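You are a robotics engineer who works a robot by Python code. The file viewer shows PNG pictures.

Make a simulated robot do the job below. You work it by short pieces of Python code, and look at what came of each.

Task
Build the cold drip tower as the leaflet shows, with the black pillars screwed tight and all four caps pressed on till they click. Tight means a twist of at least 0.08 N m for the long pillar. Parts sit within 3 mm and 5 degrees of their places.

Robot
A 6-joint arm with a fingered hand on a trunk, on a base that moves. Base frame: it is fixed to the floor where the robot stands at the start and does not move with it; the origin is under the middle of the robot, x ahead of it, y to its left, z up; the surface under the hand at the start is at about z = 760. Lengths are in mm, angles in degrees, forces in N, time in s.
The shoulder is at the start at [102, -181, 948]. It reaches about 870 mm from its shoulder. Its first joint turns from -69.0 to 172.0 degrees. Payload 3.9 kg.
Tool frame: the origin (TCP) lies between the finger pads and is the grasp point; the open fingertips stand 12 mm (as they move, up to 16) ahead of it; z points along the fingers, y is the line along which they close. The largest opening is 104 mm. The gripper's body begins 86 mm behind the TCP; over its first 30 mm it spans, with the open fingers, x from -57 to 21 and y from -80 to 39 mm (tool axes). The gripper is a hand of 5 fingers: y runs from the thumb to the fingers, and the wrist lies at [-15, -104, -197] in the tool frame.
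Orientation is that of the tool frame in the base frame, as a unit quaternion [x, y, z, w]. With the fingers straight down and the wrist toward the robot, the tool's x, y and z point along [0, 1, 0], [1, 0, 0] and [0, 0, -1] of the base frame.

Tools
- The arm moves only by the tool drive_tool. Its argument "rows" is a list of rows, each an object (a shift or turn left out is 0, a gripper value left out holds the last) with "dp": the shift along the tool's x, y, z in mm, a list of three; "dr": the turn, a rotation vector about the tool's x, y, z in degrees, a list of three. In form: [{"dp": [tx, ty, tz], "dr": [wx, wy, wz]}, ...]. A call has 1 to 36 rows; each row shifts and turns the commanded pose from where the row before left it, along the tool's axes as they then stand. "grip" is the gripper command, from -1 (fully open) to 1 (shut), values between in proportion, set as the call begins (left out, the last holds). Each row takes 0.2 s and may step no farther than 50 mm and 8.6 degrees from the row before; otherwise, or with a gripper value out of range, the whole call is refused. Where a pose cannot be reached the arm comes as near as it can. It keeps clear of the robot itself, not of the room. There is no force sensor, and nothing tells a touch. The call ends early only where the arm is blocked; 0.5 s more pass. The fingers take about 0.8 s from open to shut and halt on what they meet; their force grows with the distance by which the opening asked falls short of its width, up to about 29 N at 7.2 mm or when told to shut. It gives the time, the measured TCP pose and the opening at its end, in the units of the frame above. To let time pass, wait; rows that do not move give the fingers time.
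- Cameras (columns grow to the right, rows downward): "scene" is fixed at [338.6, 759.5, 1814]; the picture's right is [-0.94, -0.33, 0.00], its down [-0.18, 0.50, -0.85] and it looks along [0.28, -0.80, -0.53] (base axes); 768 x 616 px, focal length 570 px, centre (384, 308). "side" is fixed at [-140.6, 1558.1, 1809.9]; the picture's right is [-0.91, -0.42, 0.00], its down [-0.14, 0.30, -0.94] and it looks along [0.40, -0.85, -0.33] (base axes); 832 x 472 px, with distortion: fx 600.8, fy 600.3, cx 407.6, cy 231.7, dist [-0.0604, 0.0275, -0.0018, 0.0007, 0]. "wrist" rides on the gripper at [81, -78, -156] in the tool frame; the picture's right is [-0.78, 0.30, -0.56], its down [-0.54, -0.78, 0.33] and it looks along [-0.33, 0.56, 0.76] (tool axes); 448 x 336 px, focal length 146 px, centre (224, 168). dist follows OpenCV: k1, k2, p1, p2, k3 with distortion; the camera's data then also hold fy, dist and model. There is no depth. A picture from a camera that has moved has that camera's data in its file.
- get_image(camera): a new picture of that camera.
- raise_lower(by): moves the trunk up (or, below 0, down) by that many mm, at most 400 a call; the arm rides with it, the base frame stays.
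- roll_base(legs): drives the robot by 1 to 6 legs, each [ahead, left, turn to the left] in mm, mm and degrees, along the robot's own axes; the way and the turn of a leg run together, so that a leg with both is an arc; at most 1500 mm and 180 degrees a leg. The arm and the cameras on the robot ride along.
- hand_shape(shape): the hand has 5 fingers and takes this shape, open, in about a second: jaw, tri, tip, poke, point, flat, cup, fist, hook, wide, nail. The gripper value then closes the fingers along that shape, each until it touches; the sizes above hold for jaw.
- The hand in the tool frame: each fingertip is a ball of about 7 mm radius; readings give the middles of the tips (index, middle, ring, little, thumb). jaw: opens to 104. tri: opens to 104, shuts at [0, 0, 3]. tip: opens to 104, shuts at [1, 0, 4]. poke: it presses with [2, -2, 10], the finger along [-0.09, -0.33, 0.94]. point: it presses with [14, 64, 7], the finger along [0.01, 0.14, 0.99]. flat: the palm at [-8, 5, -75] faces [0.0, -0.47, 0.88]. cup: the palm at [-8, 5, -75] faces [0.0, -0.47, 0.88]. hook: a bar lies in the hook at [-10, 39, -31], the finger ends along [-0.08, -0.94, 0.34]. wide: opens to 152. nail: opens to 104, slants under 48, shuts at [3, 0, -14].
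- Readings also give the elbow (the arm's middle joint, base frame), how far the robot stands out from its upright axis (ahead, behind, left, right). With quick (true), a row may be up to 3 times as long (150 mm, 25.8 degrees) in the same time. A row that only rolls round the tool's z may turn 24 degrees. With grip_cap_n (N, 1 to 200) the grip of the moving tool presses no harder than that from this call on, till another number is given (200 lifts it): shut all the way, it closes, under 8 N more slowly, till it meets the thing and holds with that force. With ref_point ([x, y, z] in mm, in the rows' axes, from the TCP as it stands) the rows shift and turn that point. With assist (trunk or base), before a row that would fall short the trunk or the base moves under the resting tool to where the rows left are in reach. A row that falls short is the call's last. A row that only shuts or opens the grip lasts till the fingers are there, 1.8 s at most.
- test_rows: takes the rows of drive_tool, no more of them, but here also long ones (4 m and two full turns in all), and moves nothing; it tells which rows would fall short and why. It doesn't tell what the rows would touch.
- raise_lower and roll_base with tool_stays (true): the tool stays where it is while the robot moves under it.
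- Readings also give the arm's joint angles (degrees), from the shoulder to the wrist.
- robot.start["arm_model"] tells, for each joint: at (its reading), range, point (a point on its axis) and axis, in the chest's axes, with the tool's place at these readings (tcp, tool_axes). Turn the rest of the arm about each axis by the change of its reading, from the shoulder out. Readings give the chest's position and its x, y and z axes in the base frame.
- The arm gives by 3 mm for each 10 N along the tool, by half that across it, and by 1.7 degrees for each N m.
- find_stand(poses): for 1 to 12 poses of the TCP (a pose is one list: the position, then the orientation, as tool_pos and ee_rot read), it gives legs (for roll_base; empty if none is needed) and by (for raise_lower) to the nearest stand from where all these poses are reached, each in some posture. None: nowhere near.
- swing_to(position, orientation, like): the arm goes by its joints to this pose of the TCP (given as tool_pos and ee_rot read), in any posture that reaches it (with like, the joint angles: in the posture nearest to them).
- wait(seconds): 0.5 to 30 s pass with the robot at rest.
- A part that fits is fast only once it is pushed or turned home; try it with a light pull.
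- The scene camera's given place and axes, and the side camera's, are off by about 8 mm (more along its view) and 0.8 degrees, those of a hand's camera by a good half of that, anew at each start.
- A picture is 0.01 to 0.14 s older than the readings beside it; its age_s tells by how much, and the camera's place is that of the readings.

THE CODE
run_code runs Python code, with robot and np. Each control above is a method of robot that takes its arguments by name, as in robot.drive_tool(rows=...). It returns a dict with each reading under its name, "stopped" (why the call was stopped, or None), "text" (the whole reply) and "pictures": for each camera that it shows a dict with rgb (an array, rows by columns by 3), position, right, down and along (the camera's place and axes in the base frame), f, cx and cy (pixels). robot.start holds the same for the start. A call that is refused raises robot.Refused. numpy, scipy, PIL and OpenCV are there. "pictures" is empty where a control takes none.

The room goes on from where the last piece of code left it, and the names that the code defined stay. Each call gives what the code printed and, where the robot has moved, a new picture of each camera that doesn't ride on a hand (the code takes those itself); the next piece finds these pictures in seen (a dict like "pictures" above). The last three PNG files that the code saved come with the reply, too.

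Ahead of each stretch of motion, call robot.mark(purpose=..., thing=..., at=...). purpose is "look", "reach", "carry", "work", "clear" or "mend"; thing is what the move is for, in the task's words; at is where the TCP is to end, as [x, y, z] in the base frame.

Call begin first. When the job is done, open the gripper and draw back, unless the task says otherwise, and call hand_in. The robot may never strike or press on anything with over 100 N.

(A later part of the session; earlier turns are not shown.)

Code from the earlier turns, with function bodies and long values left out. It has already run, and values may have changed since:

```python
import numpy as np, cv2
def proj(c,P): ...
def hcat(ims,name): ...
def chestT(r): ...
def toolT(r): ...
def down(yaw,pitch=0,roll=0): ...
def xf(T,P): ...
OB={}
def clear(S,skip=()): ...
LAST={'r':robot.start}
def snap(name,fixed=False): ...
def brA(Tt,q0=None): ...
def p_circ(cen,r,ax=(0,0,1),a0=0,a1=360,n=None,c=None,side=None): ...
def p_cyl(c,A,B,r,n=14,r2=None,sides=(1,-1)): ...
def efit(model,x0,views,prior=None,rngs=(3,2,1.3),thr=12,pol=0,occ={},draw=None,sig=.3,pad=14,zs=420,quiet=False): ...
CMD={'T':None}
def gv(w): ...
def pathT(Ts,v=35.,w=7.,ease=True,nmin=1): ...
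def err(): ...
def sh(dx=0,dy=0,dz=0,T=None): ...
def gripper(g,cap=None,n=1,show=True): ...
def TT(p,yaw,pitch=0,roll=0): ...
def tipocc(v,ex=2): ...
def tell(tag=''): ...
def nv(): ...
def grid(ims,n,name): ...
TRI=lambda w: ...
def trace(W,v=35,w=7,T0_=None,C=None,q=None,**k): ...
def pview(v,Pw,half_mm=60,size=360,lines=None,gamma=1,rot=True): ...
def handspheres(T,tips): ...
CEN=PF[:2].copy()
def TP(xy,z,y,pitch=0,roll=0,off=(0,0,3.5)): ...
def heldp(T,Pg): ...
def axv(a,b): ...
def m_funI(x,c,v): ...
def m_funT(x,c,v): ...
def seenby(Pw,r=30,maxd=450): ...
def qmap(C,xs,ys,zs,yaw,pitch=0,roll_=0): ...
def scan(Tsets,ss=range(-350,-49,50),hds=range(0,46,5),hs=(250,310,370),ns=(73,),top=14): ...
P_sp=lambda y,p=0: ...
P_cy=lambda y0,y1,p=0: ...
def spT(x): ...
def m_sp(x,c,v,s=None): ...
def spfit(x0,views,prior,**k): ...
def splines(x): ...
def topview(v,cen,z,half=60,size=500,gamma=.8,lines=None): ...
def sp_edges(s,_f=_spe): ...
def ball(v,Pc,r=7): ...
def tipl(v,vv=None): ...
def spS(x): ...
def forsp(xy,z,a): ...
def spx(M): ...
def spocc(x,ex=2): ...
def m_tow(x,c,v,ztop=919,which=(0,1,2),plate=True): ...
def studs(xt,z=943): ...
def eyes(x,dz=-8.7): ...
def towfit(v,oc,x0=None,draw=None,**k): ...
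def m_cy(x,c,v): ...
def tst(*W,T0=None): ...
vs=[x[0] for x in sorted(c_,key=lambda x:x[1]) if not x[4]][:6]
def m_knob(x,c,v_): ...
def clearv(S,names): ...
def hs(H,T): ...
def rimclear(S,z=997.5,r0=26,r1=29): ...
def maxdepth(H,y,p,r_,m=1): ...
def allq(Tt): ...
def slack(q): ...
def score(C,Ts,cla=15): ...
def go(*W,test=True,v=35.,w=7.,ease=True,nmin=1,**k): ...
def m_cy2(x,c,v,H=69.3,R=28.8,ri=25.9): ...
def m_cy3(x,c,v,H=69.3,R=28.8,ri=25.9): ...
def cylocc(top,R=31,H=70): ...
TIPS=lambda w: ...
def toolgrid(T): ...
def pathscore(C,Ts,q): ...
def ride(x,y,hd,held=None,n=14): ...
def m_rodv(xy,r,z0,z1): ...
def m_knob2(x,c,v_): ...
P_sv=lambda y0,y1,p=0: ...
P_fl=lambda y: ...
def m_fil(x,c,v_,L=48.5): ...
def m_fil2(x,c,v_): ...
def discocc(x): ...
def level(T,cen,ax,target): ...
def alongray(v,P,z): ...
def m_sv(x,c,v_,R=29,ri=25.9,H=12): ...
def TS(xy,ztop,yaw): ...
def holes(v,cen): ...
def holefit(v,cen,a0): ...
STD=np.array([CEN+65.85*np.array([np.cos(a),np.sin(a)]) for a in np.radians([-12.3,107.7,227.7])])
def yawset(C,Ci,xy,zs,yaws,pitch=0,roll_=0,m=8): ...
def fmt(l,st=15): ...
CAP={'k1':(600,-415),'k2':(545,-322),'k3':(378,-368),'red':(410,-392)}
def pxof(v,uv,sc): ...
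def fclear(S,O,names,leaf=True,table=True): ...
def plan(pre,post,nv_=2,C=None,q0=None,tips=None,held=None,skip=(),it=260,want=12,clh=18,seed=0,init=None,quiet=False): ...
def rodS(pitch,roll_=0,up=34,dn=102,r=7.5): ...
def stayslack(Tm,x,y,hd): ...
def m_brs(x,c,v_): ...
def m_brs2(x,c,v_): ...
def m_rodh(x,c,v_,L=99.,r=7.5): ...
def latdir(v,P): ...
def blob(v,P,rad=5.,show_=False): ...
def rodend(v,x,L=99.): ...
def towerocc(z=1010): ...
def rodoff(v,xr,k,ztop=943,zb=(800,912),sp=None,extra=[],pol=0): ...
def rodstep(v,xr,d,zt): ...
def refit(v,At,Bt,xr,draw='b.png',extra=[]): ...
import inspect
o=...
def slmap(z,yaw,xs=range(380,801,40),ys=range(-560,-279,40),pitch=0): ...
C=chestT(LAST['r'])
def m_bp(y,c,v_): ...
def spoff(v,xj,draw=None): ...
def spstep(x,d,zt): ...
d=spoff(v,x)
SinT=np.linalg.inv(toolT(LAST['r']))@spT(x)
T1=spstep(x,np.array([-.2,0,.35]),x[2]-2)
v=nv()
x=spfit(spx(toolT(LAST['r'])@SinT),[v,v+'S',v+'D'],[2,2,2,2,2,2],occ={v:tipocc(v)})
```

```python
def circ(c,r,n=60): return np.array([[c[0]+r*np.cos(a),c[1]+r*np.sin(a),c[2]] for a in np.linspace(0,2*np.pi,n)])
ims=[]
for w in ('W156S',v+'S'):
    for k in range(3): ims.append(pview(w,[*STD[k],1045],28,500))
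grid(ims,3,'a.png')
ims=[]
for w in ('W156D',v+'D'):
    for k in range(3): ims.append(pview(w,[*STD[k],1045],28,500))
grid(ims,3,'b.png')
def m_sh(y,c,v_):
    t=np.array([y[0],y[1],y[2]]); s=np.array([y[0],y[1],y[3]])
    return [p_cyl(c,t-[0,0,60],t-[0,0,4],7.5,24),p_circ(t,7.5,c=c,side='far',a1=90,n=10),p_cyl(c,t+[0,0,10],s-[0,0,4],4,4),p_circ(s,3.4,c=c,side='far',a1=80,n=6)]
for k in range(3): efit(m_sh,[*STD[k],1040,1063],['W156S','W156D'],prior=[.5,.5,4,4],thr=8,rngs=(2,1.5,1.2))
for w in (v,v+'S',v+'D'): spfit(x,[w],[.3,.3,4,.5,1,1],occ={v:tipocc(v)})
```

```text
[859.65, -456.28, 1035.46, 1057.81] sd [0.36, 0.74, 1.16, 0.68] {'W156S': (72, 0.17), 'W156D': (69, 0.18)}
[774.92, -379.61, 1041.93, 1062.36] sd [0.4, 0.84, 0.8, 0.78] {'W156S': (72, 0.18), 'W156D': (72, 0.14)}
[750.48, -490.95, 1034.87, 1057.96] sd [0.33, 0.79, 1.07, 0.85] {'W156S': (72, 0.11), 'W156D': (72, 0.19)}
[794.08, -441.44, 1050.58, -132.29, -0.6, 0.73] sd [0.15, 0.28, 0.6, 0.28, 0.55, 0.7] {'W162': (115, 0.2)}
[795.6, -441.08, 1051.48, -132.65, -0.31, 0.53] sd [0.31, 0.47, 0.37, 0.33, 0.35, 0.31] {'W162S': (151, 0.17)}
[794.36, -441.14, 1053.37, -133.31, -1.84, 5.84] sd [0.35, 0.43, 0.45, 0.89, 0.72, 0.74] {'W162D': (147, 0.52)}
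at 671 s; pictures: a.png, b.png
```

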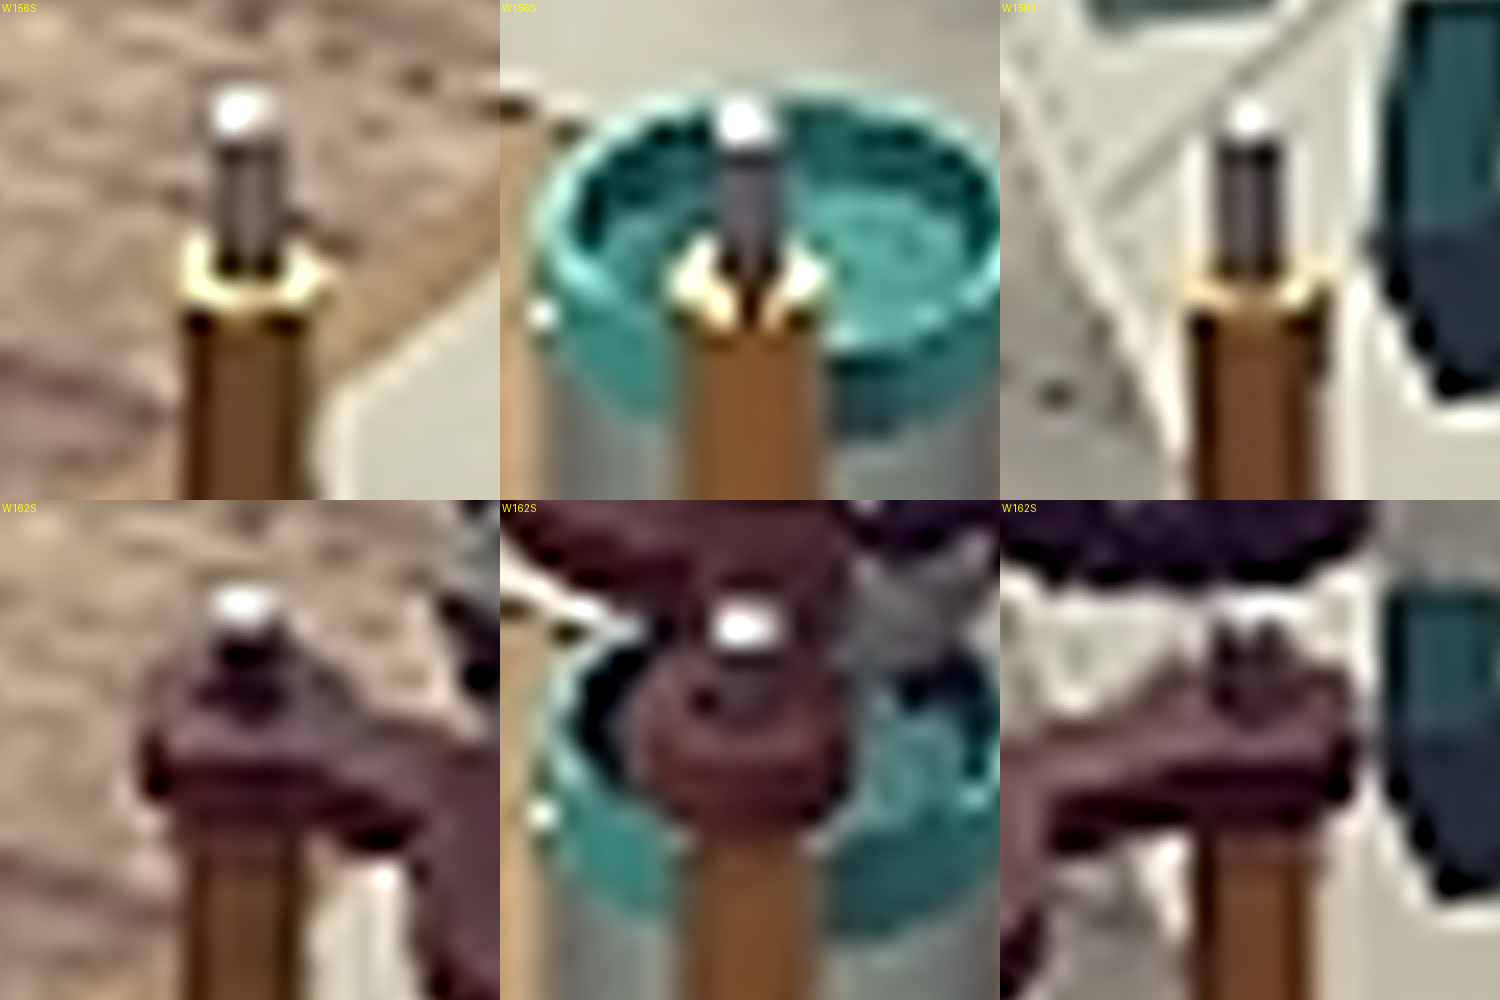

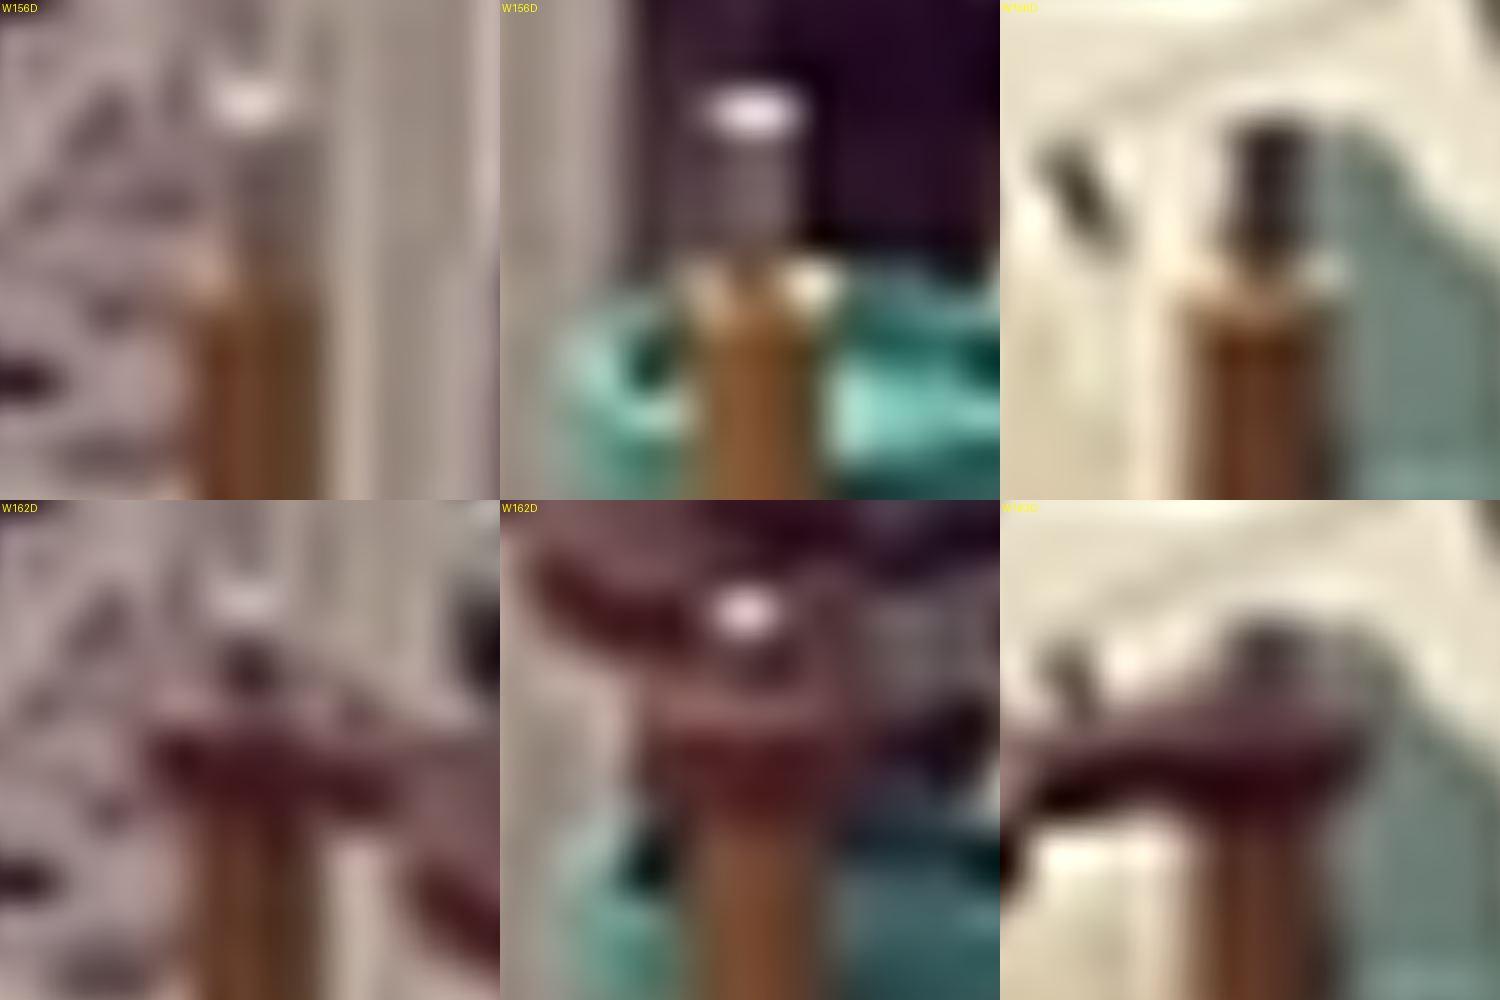

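```python
OB['sp2']=[*CEN,36.,1051.5]
for k,n in enumerate('CAB'):
    OB['e2'+n]=[*STD[k],13.,1051.5]; m=np.array(CEN)+(np.array(STD[k])-CEN)*45/65.85; OB['arm2'+n]=[*m,10.,1051.5]; OB['b'+n+'s'][3]=1063.
OB['red'][3]=790.
C=chestT(LAST['r']); Ci=np.linalg.inv(C); print(CAP)
def opts(xy,zs,skip,prs,yaws=range(-60,151,10),w=34):
    for p,ro in prs:
        out=[]
        for y in yaws:
            Ts=[TP(xy,z,y,p,ro) for z in zs]; s,cl=score(C,Ts)
            if s>=7:
                hc=min(clear(handspheres(T,TRI(w)),skip=skip) for T in Ts)
                if hc[0]>2: out.append('%d:%d/%d'%(y,s,min(hc[0],cl,99)))
        print('  p',p,'r',ro,' '.join(out))
prs=[(0,0),(8,0),(15,0),(0,10),(0,-10),(0,18),(0,-18),(15,15),(15,-15)]
for k in ('k1','k2','k3'):
    print(k); opts(OB[k][:2],(787,820),(k,),prs)
for k,n in enumerate('CAB'):
    print(n); opts(STD[k],(1065,1100),('b'+n+'s','b'+n,'e2'+n,'arm2'+n),prs)
```

```text
Traceback (most recent call last):
  File "code232", line 4, in <module>
    OB['red'][3]=790.
    ~~~~~~~~~^^^
TypeError: 'tuple' object does not support item assignment
at 671 s; pictures: none, as the robot has not moved
```

```python
OB['red']=[400.5,-380.9,10.5,790.]
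C=chestT(LAST['r']); Ci=np.linalg.inv(C); print(CAP)
def opts(xy,zs,skip,prs,yaws=range(-60,151,10),w=34):
    for p,ro in prs:
        out=[]
        for y in yaws:
            Ts=[TP(xy,z,y,p,ro) for z in zs]; s,cl=score(C,Ts)
            if s>=7:
                hc=min(clear(handspheres(T,TRI(w)),skip=skip) for T in Ts)
                if hc[0]>2: out.append('%d:%d/%d'%(y,s,min(hc[0],cl,99)))
        print('  p',p,'r',ro,' '.join(out))
prs=[(0,0),(8,0),(15,0),(0,10),(0,-10),(0,18),(0,-18),(15,15),(15,-15)]
for k in ('k1','k2','k3'):
    print(k); opts(OB[k][:2],(787,820),(k,),prs)
for k,n in enumerate('CAB'):
    print(n); opts(STD[k],(1068,1100),('b'+n+'s','b'+n,'e2'+n,'arm2'+n),prs)
print(down(0,0,10).round(2)); print(handspheres(np.eye(4),TRI(34)).round().astype(int).tolist())
```

```text
{'k1': array([ 583.6, -405.9]), 'k2': array([ 526.6, -322.6]), 'k3': array([ 369.2, -351.7]), 'red': array([ 400.6, -380.9])}
k1
  p 0 r 0 -60:12/2 -50:12/-1 -40:14/0 -30:15/4 -20:17/13 -10:19/15 0:22/7 10:24/8 20:27/17 30:29/22 40:30/22 50:32/22 60:36/22 70:38/22 80:38/22 90:37/22 100:33/22 110:24/22 120:11/22
  p 8 r 0 -30:12/5 -20:15/14 10:22/6 20:19/19 30:18/19 40:18/19 50:22/19 60:28/19 70:35/19 80:38/19 90:35/19 100:23/19
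  p 15 r 0 -20:13/8 10:12/16 20:8/16 30:7/16 40:9/16 50:13/16 60:20/16 70:31/16 80:36/16 90:25/16
  p 0 r 10 -60:12/-2 -50:14/2 -40:15/11 -30:18/20 -20:20/20 -10:23/20 0:26/20 10:27/20 20:26/20 30:28/20 40:31/20 50:36/20 60:39/20 70:38/20 80:32/20 90:21/20
  p 0 r -10 -60:11/19 -50:11/8 -40:12/0 -30:12/-2 -20:14/0 -10:15/5 0:17/6 30:25/15 40:28/20 50:29/20 60:30/20 70:33/20 80:38/20 90:38/20 100:38/20 110:37/20 120:30/20 130:22/20 140:8/20
  p 0 r 18 -60:12/6 -50:14/16 -40:17/19 -30:20/19 -20:23/19 -10:25/19 0:22/19 10:22/19 20:23/19 30:27/19 40:33/19 50:39/19 60:36/19 70:25/19
  p 0 r -18 -60:11/19 -50:10/19 -40:10/10 -30:11/1 -20:11/-3 -10:12/-2 0:14/2 10:15/6 20:18/4 30:20/15 40:23/19 50:26/19 60:26/19 70:27/19 80:31/19 90:36/19 100:39/19 110:39/19 120:39/19 130:30/19 140:22/19
  p 15 r 15 -40:12/10 -10:12/10 30:8/16 40:15/16 50:26/16 60:35/16 70:21/16
  p 15 r -15 -60:7/16 0:13/14 10:16/16 20:14/16 30:8/16 60:9/16 70:14/16 80:23/16 90:35/16 100:36/16 110:22/16
k2
  p 0 r 0 80:28/2 90:28/3 100:28/3 110:27/3
  p 8 r 0 90:32/3 100:31/3 110:30/2
  p 15 r 0 90:34/2 100:33/3 110:30/2 120:21/2
  p 0 r 10 60:28/4 70:29/9 80:29/13 90:28/16 100:26/14 110:20/10 120:14/6 130:10/2
  p 0 r -10 
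  p 0 r 18 60:30/5 70:30/9 80:29/13 90:27/16 100:21/14 110:14/10
  p 0 r -18 
  p 15 r 15 60:32/4 70:35/8 80:34/12 90:30/16 100:13/13
  p 15 r -15 
k3
  p 0 r 0 40:9/20 50:14/22 60:16/22 70:16/21 80:17/17 90:19/12 100:21/8 110:23/3
  p 8 r 0 40:10/19 50:16/19 60:16/19 70:17/19 80:19/17 90:21/12 100:24/7 110:27/2
  p 15 r 0 40:7/16 50:9/16 60:12/16 70:16/16 80:20/16 90:24/12 100:28/6
  p 0 r 10 20:8/12 30:13/16 40:17/19 50:17/20 60:18/20 70:20/20 80:22/16 90:24/11 100:27/6 110:28/2
  p 0 r -10 60:10/20 70:15/20 80:15/17 90:16/13 100:17/8 110:19/4
  p 0 r 18 10:9/6 20:14/9 30:18/11 40:18/13 50:19/15 60:21/17 70:24/18 80:27/15 90:30/10 100:29/5
  p 0 r -18 70:9/19 80:14/17 90:14/13 100:15/9 110:16/5
  p 15 r 15 50:10/16 60:15/16 70:23/16 80:30/14 90:34/8 100:36/2
  p 15 r -15 70:9/16 80:13/16 90:16/13 100:21/9 110:25/3
C
  p 0 r 0 
  p 8 r 0 -20:14/6 -10:19/6 0:21/7 10:20/7 20:14/9
  p 15 r 0 -30:15/5 -20:23/4 -10:29/4 0:31/4 10:31/5 20:28/7 30:19/10
  p 0 r 10 -20:8/9
  p 0 r -10 
  p 0 r 18 -50:11/13 -40:16/11 -30:18/10 -20:17/9 -10:10/9
  p 0 r -18 20:8/12 30:10/14 40:8/16
  p 15 r 15 -50:16/8 -40:25/6 -30:31/5 -20:34/4 -10:35/4 0:32/4 10:25/5
  p 15 r -15 -10:17/4 0:25/4 10:31/5 20:34/7 30:34/10 40:30/13 50:20/16
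A
  p 0 r 0 -60:13/10 -50:20/9 -40:22/10 -30:23/10 -20:25/12 -10:28/14 0:30/16 10:31/20 20:32/23 30:32/25 40:32/22 50:30/18 60:27/15 70:11/13
  p 8 r 0 -60:14/13 -50:18/12 -40:20/13 -30:22/13 -20:24/14 -10:28/16 0:31/19 10:35/22 20:38/25 30:40/24 40:38/20 50:38/16 60:33/13 70:19/10
  p 15 r 0 -60:14/15 -50:16/15 -40:18/15 -30:20/16 -20:23/17 -10:27/18 0:31/21 10:36/23 20:40/26 30:37/22 40:35/19 50:34/15 60:34/11 70:23/8
  p 0 r 10 -60:20/8 -50:22/8 -40:24/8 -30:26/9 -20:29/11 -10:31/13 0:33/16 10:34/19 20:34/23 30:33/25 40:31/22 50:18/18
  p 0 r -10 -40:14/11 -30:20/12 -20:22/13 -10:23/15 0:26/18 10:28/21 20:31/24 30:32/25 40:33/22 50:32/18 60:31/15 70:28/13 80:25/11 90:9/10
  p 0 r 18 -60:22/7 -50:24/7 -40:27/7 -30:30/8 -20:33/10 -10:35/12 0:37/15 10:37/19 20:36/22 30:33/25 40:19/22
  p 0 r -18 -30:11/13 -20:19/14 -10:20/16 0:22/19 10:25/22 20:27/25 30:30/25 40:33/22 50:34/18 60:34/15 70:33/13 80:30/11 90:25/10 100:20/9
  p 15 r 15 -60:17/13 -50:19/13 -40:22/13 -30:26/14 -20:30/15 -10:35/17 0:40/19 10:36/22 20:33/25 30:32/22 40:33/18 50:26/15
  p 15 r -15 -40:15/18 -30:16/18 -20:18/19 -10:20/21 0:23/23 10:27/25 20:31/26 30:36/23 40:40/19 50:36/15 60:33/12 70:32/9 80:33/6 90:22/5
B
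  p 0 r 0 -60:13/23 -50:15/25 -40:18/21 -30:20/18 -20:24/15 -10:28/13 0:31/11 10:27/10 20:25/9 30:24/9 40:24/10 50:25/10 60:26/10 70:20/9
  p 8 r 0 -60:15/22 -50:18/25 -40:21/23 -30:25/20 -20:29/17 -10:32/15 0:27/14 10:21/13 20:17/12 30:16/12 40:16/13 50:19/13 60:22/13 70:24/12
  p 15 r 0 -60:18/20 -50:21/24 -40:25/25 -30:29/22 -20:34/19 -10:31/18 0:23/16 10:16/16 20:10/15 30:7/15 40:9/16 50:13/16 60:18/15 70:23/15
  p 0 r 10 -60:15/23 -50:18/26 -40:22/22 -30:26/19 -20:30/16 -10:26/14 0:23/12 10:22/11 20:22/11 30:23/11 40:25/10 50:25/9
  p 0 r -10 -60:14/23 -50:15/24 -40:17/21 -30:19/17 -20:21/14 -10:24/11 0:27/10 10:31/9 20:30/8 30:26/8 40:24/8 50:23/9 60:23/11 70:25/11 80:24/11 90:17/12
  p 0 r 18 -60:18/23 -50:22/27 -40:28/23 -30:27/20 -20:23/17 -10:19/15 0:18/14 10:18/13 20:20/12 30:23/11 40:24/9
  p 0 r -18 -50:16/24 -40:17/20 -30:19/17 -20:21/13 -10:23/11 0:26/9 10:29/8 20:33/7 30:29/7 40:25/7 50:22/8 60:20/10 70:20/12 80:22/12 90:24/13 100:18/14
  p 15 r 15 -60:23/20 -50:27/24 -40:32/26 -30:32/24 -20:23/21 -10:15/20 0:7/19 30:9/16 40:15/15 50:21/14
  p 15 r -15 -60:14/20 -50:19/24 -40:22/24 -30:25/21 -20:29/18 -10:33/16 0:37/14 10:30/13 20:22/13 30:14/13 40:7/13 60:7/15 70:12/17 80:17/18 90:21/18
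[[ 0.   1.   0. ]
 [ 1.   0.   0.2]
 [ 0.2  0.  -1. ]]
[[-15, -104, -197, 42], [-15, -90, -179, 40], [-15, -76, -160, 38], [-15, -62, -142, 36], [81, -78, -156, 23], [70, -85, -170, 23], [-36, -45, -132, 20], [-36, -38, -126, 20], [-37, -31, -119, 19], [-38, -24, -112, 18], [-39, -16, -106, 18], [-40, -9, -100, 18], [-40, -2, -93, 17], [-41, 5, -86, 16], [-42, 12, -80, 16], [-24, -45, -132, 20], [-24, -37, -126, 20], [-24, -30, -120, 19], [-24, -22, -113, 19], [-25, -14, -107, 18], [-25, -7, -101, 18], [-25, 1, -95, 17], [-25, 9, -88, 17], [-26, 16, -82, 16], [-26, 24, -76, 16], [-12, -45, -132, 20], [-11, -37, -126, 20], [-11, -28, -119, 19], [-11, -20, -113, 19], [-11, -12, -106, 18], [-11, -3, -100, 18], [-10, 5, -93, 17], [-10, 13, -87, 17], [-10, 22, -80, 16], [-10, 30, -74, 16], [0, -45, -132, 20], [1, -37, -126, 20], [2, -29, -120, 19], [2, -21, -114, 19], [3, -13, -108, 18], [4, -6, -101, 18], [4, 2, -95, 17], [5, 10, -89, 17], [5, 18, -83, 16], [6, 26, -77, 16], [10, 33, -68, 10], [10, 36, -62, 10], [10, 38, -56, 10], [10, 41, -50, 10], [10, 43, -44, 10], [10, 46, -38, 10], [10, 48, -32, 10], [10, 51, -26, 10], [10, 51, -26, 10], [10, 47, -20, 9], [10, 43, -14, 9], [9, 39, -9, 9], [9, 39, -9, 8], [9, 36, -6, 8], [9, 33, -4, 8], [9, 29, -1, 8], [9, 26, 1, 7], [9, 22, 4, 7], [-11, 38, -66, 10], [-11, 40, -60, 10], [-11, 43, -55, 10], [-11, 45, -49, 10], [-10, 48, -44, 10], [-10, 50, -38, 10], [-10, 53, -32, 10], [-10, 55, -27, 10], [-10, 57, -21, 10], [-10, 57, -21, 10], [-10, 52, -16, 9], [-10, 47, -11, 9], [-9, 42, -6, 9], [-9, 42, -6, 8], [-9, 38, -4, 8], [-9, 34, -2, 8], [-9, 30, 0, 8], [-9, 26, 2, 7], [-9, 22, 4, 7], [-31, 31, -68, 10], [-31, 32, -62, 10], [-31, 32, -55, 10], [-31, 32, -49, 10], [-31, 33, -43, 10], [-31, 34, -36, 10], [-31, 34, -30, 10], [-31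, 34, -30, 10], [-30, 29, -31, 9], [-29, 23, -32, 9], [-28, 18, -33, 9], [-28, 13, -34, 9], [-27, 7, -35, 9], [-26, 2, -36, 9], [-26, 2, -36, 8], [-26, 0, -40, 8], [-26, -2, -44, 8], [-25, -3, -48, 8], [-25, -5, -52, 7], [-25, -7, -56, 7], [-47, 17, -74, 10], [-46, 18, -68, 10], [-46, 18, -62, 10], [-46, 19, -56, 10], [-45, 19, -50, 10], [-44, 20, -44, 10], [-44, 20, -44, 10], [-43, 14, -46, 9], [-41, 9, -47, 9], [-39, 3, -48, 9], [-37, -2, -50, 9], [-37, -2, -50, 8], [-37, -4, -54, 8], [-36, -6, -58, 8], [-36, -8, -62, 7], [3, -26, -88, 17], [3, -28, -79, 16], [3, -30, -71, 16], [2, -32, -62, 15], [2, -34, -54, 15], [2, -36, -45, 14], [2, -36, -45, 12], [2, -36, -39, 12], [1, -35, -33, 11], [1, -35, -27, 11], [0, -34, -21, 10], [0, -34, -15, 10], [0, -34, -15, 10], [0, -31, -10, 9], [0, -29, -6, 9], [0, -27, -2, 8], [0, -24, 3, 8]]
at 671 s; pictures: none, as the robot has not moved
```

```python
Tup=sh(0,0,45); Th=TP((583.6,-405.9),822,45,off=(0,-1.5,3.5))
W1=plan([Tup],[Th],nv_=2,tips=TRI(60),init=[(705,-435,1080,-20),(620,-415,940,20)],want=12,it=300,clh=20)
trace(W1,tips=TRI(84),skip=('sp2','arm2A','arm2B','arm2C'))
Ts=pathT(W1,15,4,False); print([round(slack(brA(Ci@T))) for T in Ts])
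```

```text
plan [[721, -424, 1081, -33], [614, -415, 910, 20]] [np.float64(16.3), np.float64(16.7), (19.9, 'sp2'), np.int64(12)]
sim: n 16 ik True margin 17 elbow 45 arm 114 needle hand 10 e2A  qend [-5.0, 35.0, 0.0, 91.0, 42.0, -49.0, -12.0]
   [(24, 45, -84), (25, 68, -95), (29, 89, -98), (34, 100, -91), (37, 104, -78), (38, 103, -64), (37, 99, -54), (35, 92, -49)]
[24, 21, 19, 18, 17, 17, 17, 18, 21, 23, 26, 29, 32, 34, 34, 34, 34, 35, 35, 36, 37, 39, 38, 36, 35, 34]
at 671 s; pictures: none, as the robot has not moved
```

```python
robot.mark(purpose='clear',thing='second spider',at=Tup[:3,3].round(1).tolist())
gripper(gv(84),show=False); tell('open')
go(sh(0,0,48),check=False,v=30,ease=False)
robot.mark(purpose='reach',thing='black cap',at=[583.6,-405.9,791])
go(TT((715,-424,1088),-30),TT((614,-415,915),20),Th,grip=gv(36),tips=TRI(45),v=38); tell('hover')
v=nv(); snap(v,True)
hcat([pview(v,[583.6,-405.9,783],28,700),pview(v+'S',[583.6,-405.9,783],28,700)],'a.png')
xs2=spfit([*CEN,1051.4,-12.3,0,0],[v+'S',v+'D'],[2,2,2,2,1,1],draw='b.png')
```

```text
open t 671.9 [794.5, -442.1, 1047.1] yaw -49.0 err [0.1, -0.5, 0.7] -0.17 open 84.8 [[9.0, 49.7, 3.4], [-8.5, 50.4, 3.7], [0.1, -50.6, 3.4]]
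t 672.9 pos [793.8, -442.1, 1093.1] ypr [-49.0, -0.2, 0.8] err [-0.6, -0.5, -1.3] [0.2, 0.1, -0.2] open 84.8
sim: n 15 ik True margin 15 elbow 58 arm 114 needle hand 23 k1  qend [-6.0, 35.0, 0.0, 92.0, 42.0, -49.0, -12.0]
t 676.8 pos [584.6, -406.4, 823.1] ypr [44.8, -0.1, 0.1] err [-0.1, -1.6, -2.4] [-0.1, 0.1, -0.2] open 36.1
hover t 676.8 [584.6, -406.4, 823.1] yaw 44.8 err [-0.1, -1.6, -2.4] -0.18 open 36.1 [[9.5, 24.8, 3.5], [-9.2, 25.3, 4.6], [0.1, -26.4, 3.4]]
[795.94, -443.2, 1050.24, -12.43, -0.35, 0.31] sd [0.46, 1.04, 0.61, 0.29, 0.3, 0.24] {'W163S': (167, 0.15), 'W163D': (142, 0.19)}
at 677 s; pictures: scene, side, a.png, b.png
```

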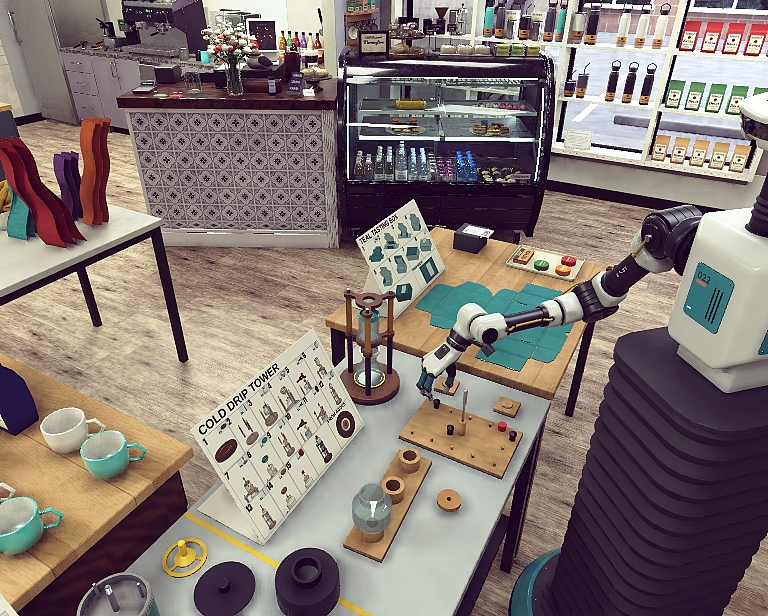

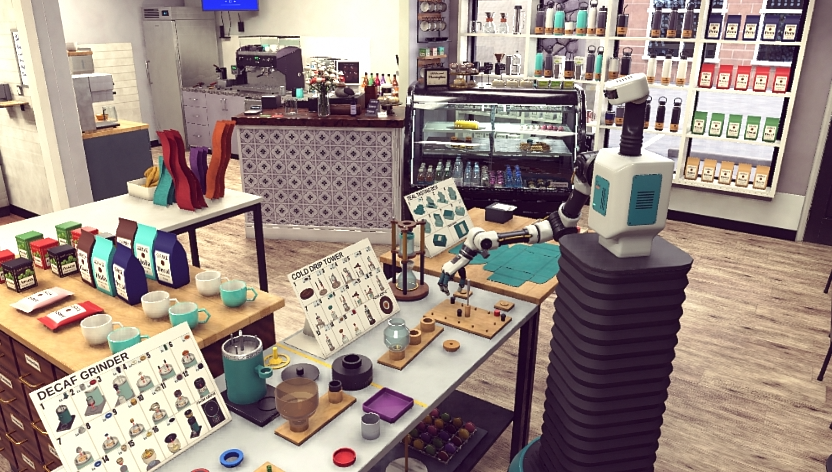

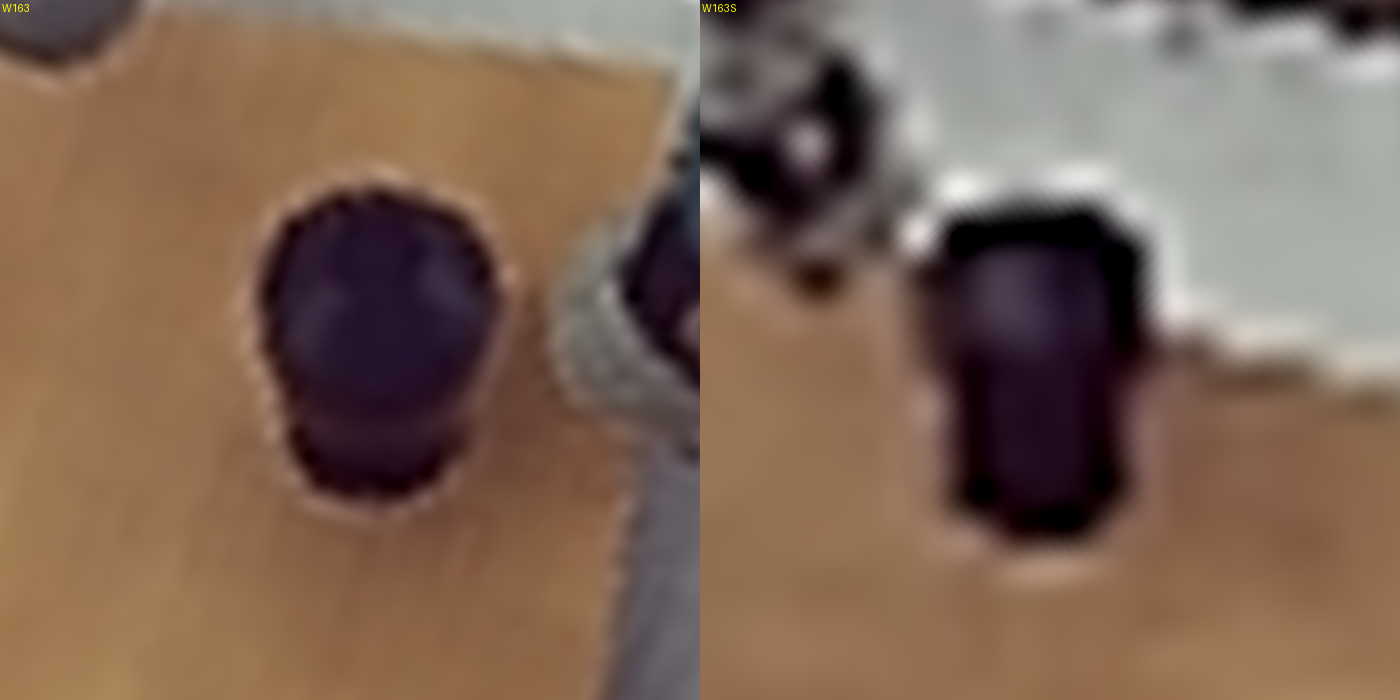

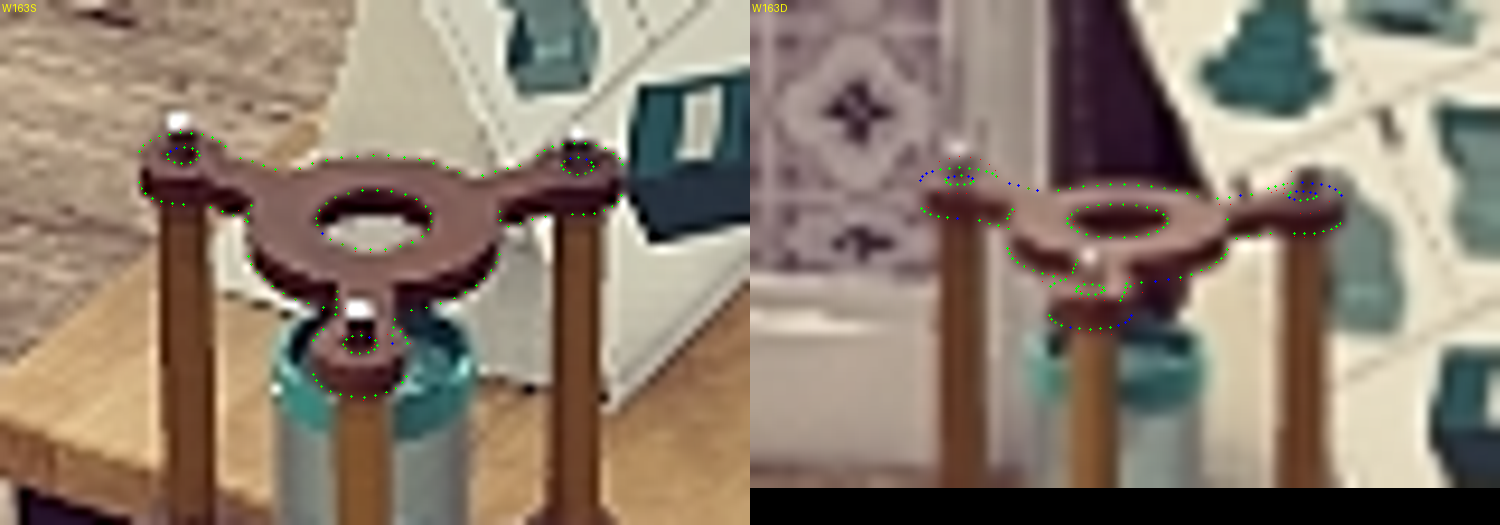

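```python
o=p_circ(np.array([0,0,0.]),5,c=np.array([100,0,100.]),side='near',a1=60,n=3); print([np.round(a,2) for a in o])
o=p_cyl(np.array([100,0,100.]),np.array([0,0,0.]),np.array([0,0,10.]),5,2); print([np.round(a,2) for a in o])
vs=[]
for k in ('k1','k2','k3'):
    s=[a for a in seenby([*CAP[k],783],15,330) if a[4]=='']; print(k,s); vs+=[(a[0],k,a[1],a[2]) for a in s]
vs.sort(key=lambda a:a[2])
grid([pview(a[0],[*CAP[a[1]],783],24,300) for a in vs[:20]],5,'a.png')
```

```text
Traceback (most recent call last):
  File "code236", line 1, in <module>
    o=p_circ(np.array([0,0,0.]),5,c=np.array([100,0,100.]),side='near',a1=60,n=3); print([np.round(a,2) for a in o])
IndexError: only integers, slices (`:`), ellipsis (`...`), numpy.newaxis (`None`) and integer or boolean arrays are valid indices
at 677 s; pictures: none, as the robot has not moved
```

```python
got=[]
def probe(x,c,v_): got.append(c); return [p_circ(np.array([x[0],x[1],768.]),7.5,c=c,side='near',a1=60,n=3),p_cyl(c,np.array([x[0],x[1],770.]),np.array([x[0],x[1],780.]),7.5,2)]
efit(probe,[583.6,-405.9],[v],prior=[2,2],quiet=True); c=got[0]; print(type(c),c.keys() if hasattr(c,'keys') else None)
for o in probe([0,0],c,v): print([np.round(a,2).tolist() for a in o])
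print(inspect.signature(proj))
vs=[]
for k in ('k1','k2','k3'):
    s=[a for a in seenby([*CAP[k],783],15,330) if a[4]=='']; print(k,s); vs+=[(a[0],k,a[1],a[2]) for a in s]
vs.sort(key=lambda a:a[2])
grid([pview(a[0],[*CAP[a[1]],783],24,300) for a in vs[:20]],5,'a.png')
```

```text
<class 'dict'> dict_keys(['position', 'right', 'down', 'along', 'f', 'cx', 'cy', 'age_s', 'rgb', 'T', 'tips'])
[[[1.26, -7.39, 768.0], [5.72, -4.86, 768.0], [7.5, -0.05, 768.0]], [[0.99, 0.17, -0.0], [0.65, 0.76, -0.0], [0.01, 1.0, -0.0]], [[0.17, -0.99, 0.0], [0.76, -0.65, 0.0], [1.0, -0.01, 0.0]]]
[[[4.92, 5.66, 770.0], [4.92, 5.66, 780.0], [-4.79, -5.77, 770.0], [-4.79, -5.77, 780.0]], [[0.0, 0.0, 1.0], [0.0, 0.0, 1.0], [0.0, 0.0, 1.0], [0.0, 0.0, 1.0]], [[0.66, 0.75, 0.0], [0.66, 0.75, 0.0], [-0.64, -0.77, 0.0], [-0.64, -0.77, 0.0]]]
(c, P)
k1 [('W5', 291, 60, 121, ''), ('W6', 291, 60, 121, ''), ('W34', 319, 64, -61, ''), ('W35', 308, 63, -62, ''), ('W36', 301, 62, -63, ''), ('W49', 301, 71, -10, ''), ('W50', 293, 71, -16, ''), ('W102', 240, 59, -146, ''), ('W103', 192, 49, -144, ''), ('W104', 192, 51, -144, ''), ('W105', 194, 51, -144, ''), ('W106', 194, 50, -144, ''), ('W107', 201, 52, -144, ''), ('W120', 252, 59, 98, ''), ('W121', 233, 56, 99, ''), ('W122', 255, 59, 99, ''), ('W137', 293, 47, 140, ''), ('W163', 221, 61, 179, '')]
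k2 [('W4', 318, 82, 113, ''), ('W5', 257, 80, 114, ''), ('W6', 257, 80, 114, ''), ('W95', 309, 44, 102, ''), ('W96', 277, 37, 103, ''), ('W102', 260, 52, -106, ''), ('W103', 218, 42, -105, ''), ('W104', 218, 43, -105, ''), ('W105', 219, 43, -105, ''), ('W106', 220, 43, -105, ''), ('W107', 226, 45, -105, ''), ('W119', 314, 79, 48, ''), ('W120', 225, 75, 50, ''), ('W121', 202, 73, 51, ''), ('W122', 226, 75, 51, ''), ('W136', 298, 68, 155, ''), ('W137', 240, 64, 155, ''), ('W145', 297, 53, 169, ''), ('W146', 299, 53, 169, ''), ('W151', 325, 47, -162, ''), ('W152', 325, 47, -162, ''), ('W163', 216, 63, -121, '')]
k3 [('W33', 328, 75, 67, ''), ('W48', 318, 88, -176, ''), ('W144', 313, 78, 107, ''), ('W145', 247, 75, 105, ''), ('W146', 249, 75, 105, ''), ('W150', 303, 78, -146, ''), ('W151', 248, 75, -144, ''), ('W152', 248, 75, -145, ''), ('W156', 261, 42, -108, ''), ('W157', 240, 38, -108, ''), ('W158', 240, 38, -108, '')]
at 677 s; pictures: a.png
```

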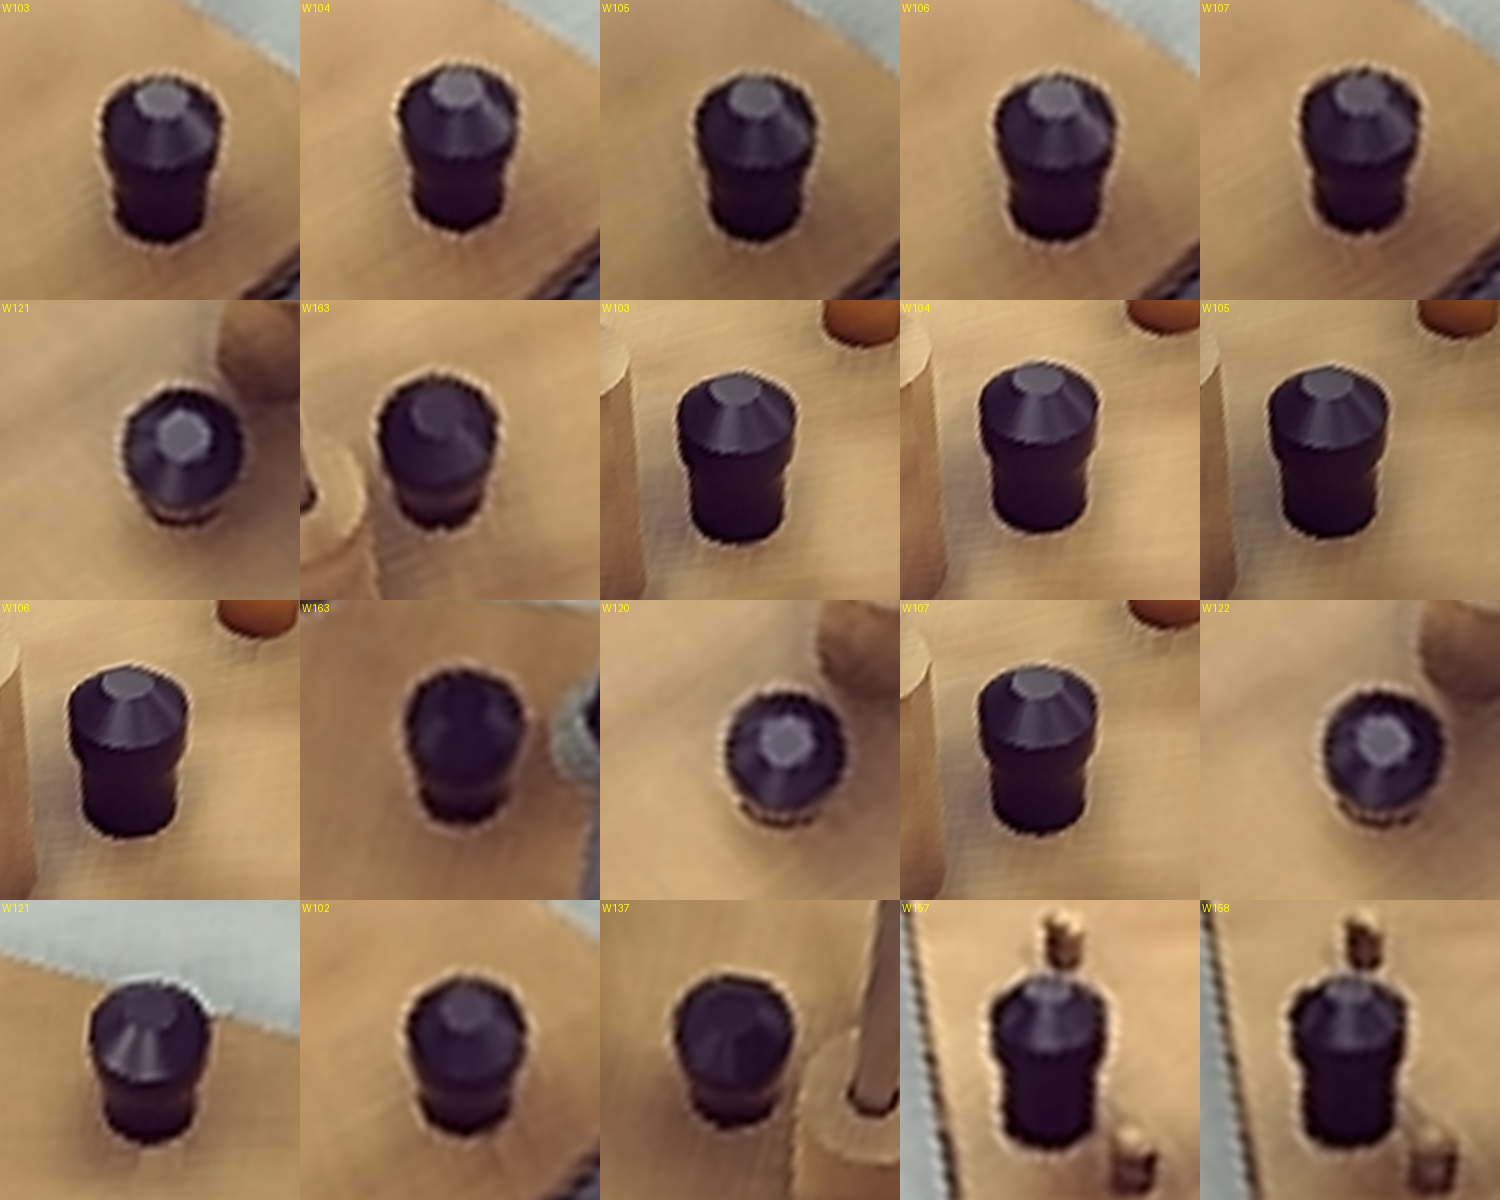

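```python
def sor(c,F,ax,prof,step=1.6,keep=None,key=None):
    """outline points of a body of revolution; prof = [(r,z),..] from the foot up"""
    cp=np.array(c['position'],float); ax=np.array(ax,float); d=cp-F; h=d@ax; e1=d-h*ax; D=np.linalg.norm(e1); e1/=D; e2=np.cross(ax,e1)
    pr=np.array([(0,prof[0][1])]+list(prof)+[(0,prof[-1][1])],float); sg=np.diff(pr,axis=0); al=np.arctan2(-sg[:,0],sg[:,1])
    def phi(r,z,a): return np.arccos(np.clip((r-np.tan(np.clip(a,-1.57,1.57))*(h-z))/D,-1,1))
    spec=_SOR.get(key)
    if spec is None:
        spec=[]
        for i in range(1,len(pr)-1):
            if al[i]>al[i-1]:
                p0,p1=phi(*pr[i],al[i-1]),phi(*pr[i],al[i]); n=int(abs(p1-p0)*pr[i,0]/step+.5)
                spec+=[('c',i,(j+.5)/n,s) for j in range(n) for s in (1,-1)]
            if i<len(pr)-2 and 0<phi(*pr[i],al[i])<np.pi:
                n=int(np.linalg.norm(sg[i])*max(D/np.hypot(D,h),.3)/step+.5); spec+=[('s',i,(j+.5)/n,s) for j in range(n) for s in (1,-1)]
        fresh=True
    else: fresh=False
    X=[];T=[];O=[]
    for k,i,t,s in spec:
        if k=='c': r,z=pr[i]; p0,p1=phi(r,z,al[i-1]),phi(r,z,al[i]); p=p0+(p1-p0)*t
        else: r,z=pr[i]+sg[i]*t; p=phi(r,z,al[i])
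        er=e1*np.cos(p)+s*e2*np.sin(p); X.append(F+ax*z+er*r); O.append(er)
        T.append(np.cross(ax,er) if k=='c' else (er*sg[i,0]+ax*sg[i,1])/np.linalg.norm(sg[i]))
    X,T,O=map(np.array,(X,T,O))
    if fresh:
        u=(X-cp)/np.linalg.norm(X-cp,axis=1)[:,None]; ts=np.linspace(-70,70,281); Pp=X[:,None]+u[:,None]*ts[None,:,None]-F; z=Pp@ax; rr=np.linalg.norm(Pp-z[...,None]*ax,axis=2)
        R=np.interp(z,pr[1:-1,1]+np.arange(len(pr)-2)*1e-6,pr[1:-1,0],left=-1,right=-1); ok=~((rr<R-.15).any(1))
        if keep is not None: ok&=keep((X-F)@ax)
        spec=[s for s,o in zip(spec,ok) if o]; X,T,O=X[ok],T[ok],O[ok]
        if key is not None: _SOR[key]=spec
    return X,T,O
_SOR={}
VK=[('W103','k2'),('W105','k2'),('W107','k2'),('W103','k1'),('W105','k1'),('W157','k3'),('W158','k3')]
def capprof(s): return [(s[0],0),(s[0],s[1]),(s[2],s[3]),(s[2],s[4]),(s[5],s[6])]
res=[]
for w,k in VK:
    _SOR.clear()
    y=efit(lambda y,c,v_:[sor(c,np.array([y[0],y[1],769.]),[0,0,1.],capprof(y[2:]),key=v_)],[*CAP[k],7.6,13,9.2,16,22,4,27],[w],prior=[4,4,1,3,1,3,3,.3,3],thr=8,rngs=(4,2.5,1.5,1.2),draw='b.png' if w=='W105' and k=='k2' else None); res.append(y)
print(np.mean(res,0).round(1))
```

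```text
[524.65, -321.86, 7.77, 11.59, 9.23, 14.97, 21.79, 4.0, 26.61] sd [0.09, 0.24, 0.11, 2.41, 0.11, 0.69, 0.29, 0.45, 0.53] {'W103': (58, 0.07)}
[523.72, -320.3, 7.87, 12.98, 9.35, 15.01, 22.0, 4.0, 26.87] sd [0.09, 0.24, 0.11, 4.5, 0.11, 0.52, 0.28, 0.45, 0.5] {'W105': (56, 0.08)}
[525.27, -320.21, 7.84, 12.51, 9.33, 14.88, 21.99, 4.0, 26.82] sd [0.1, 0.27, 0.12, 4.48, 0.11, 0.71, 0.35, 0.45, 0.52] {'W107': (56, 0.07)}
[584.06, -407.65, 7.79, 12.72, 9.24, 15.24, 22.05, 4.0, 27.0] sd [0.3, 0.22, 0.2, 4.46, 0.18, 1.3, 0.55, 0.45, 4.5] {'W103': (50, 0.07)}
[583.95, -406.77, 7.85, 12.94, 9.32, 15.78, 21.66, 4.0, 27.0] sd [0.3, 0.22, 0.18, 4.48, 0.18, 1.29, 0.57, 0.45, 4.5] {'W105': (50, 0.06)}
[368.79, -352.26, 7.67, 11.85, 9.16, 15.52, 21.68, 4.0, 26.94] sd [0.19, 0.45, 0.2, 4.16, 0.21, 1.12, 0.64, 0.45, 0.79] {'W157': (58, 0.06)}
[368.78, -352.14, 7.69, 11.93, 9.13, 15.57, 21.78, 3.99, 26.61] sd [0.19, 0.45, 0.2, 4.12, 0.21, 1.19, 0.59, 0.45, 0.72] {'W158': (58, 0.07)}
[ 497.  -354.5    7.8   12.4    9.3   15.3   21.8    4.    26.8]
at 677 s; pictures: b.png
```

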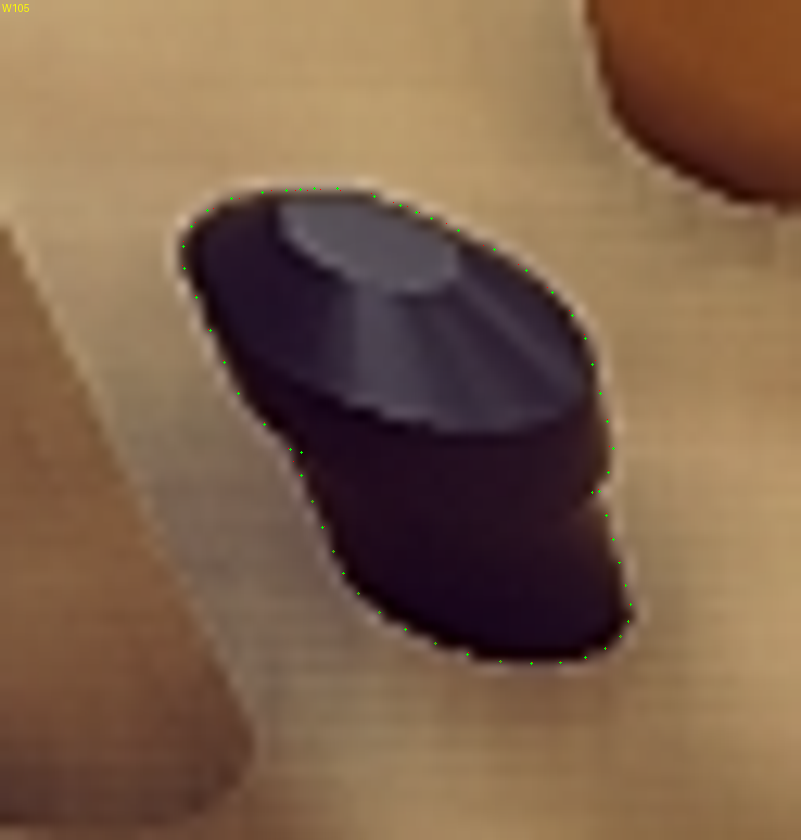

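```python
KP=[(7.75,0),(7.75,15),(9.25,15.05),(9.25,21.9),(4,26.8)]
def capfit(x0,views,prior,prof=None,keep=None,**k):
    """foot x,y,z, lean x,y"""
    _SOR.clear(); prof=KP if prof is None else prof
    return efit(lambda y,c,v_:[sor(c,np.array(y[:3]),axv(y[3],y[4]),prof,step=1.3,key=v_,keep=keep)],x0,views,prior=prior,thr=8,**k)
x=capfit([583.6,-405.9,768.5,0,0],[v],[4,4,.5,.1,.1],rngs=(4,2.5,1.5,1.2))
xS=capfit([583.6,-405.9,768.5,0,0],[v+'S',v+'D'],[3,3,2,.1,.1],rngs=(2,1.5,1.2))
T=toolT(LAST['r']); e=err()[0]
tgt=x[:2]-e[:2]*.5
Tg=TP(tgt,787.8,45,off=(0,-2.5,3.5)); print(Tg[:3,3].round(1))
go(Tg,grip=gv(30),skip=('k1',),v=18); tell('down')
v=nv(); snap(v,True); x=capfit(x,[v],[4,4,.5,.1,.1],rngs=(4,2.5,1.5,1.2),occ={v:tipocc(v)},draw='b.png'); p=xf(np.linalg.inv(toolT(LAST['r'])),x[:3]+[0,0,19]); print('head in tool',p.round(1))
```

```text
[585.0, -408.05, 768.46, 0.01, -0.01] sd [0.42, 0.14, 0.69, 0.15, 0.15] {'W163': (58, 0.06)}
[584.95, -407.63, 767.33, 0.0, 0.01] sd [0.4, 1.23, 0.99, 0.15, 0.15] {'W163S': (74, 0.19), 'W163D': (78, 0.16)}
[ 586.8 -405.5  791.3]
sim: n 4 ik True margin 53 elbow 85 arm 93 needle hand 23 table  qend [-3.0, 31.0, 0.0, 85.0, 42.0, -47.0, -18.0]
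t 678.5 pos [585.8, -406.1, 789.7] ypr [44.8, -0.2, 0.2] err [-1.0, -0.6, -1.6] [-0.0, 0.3, -0.2] open 28.3
down t 678.5 [585.8, -406.1, 789.7] yaw 44.8 err [-1.0, -0.6, -1.6] -0.18 open 28.3 [[7.2, 22.7, 4.5], [-8.7, 22.1, 4.7], [-0.3, -23.9, 2.9]]
[584.68, -407.17, 768.2, 0.01, -0.01] sd [0.51, 0.14, 0.78, 0.15, 0.15] {'W164': (62, 0.08)}
head in tool [ 0.  -1.5  2.5]
at 679 s; pictures: scene, side, b.png
```

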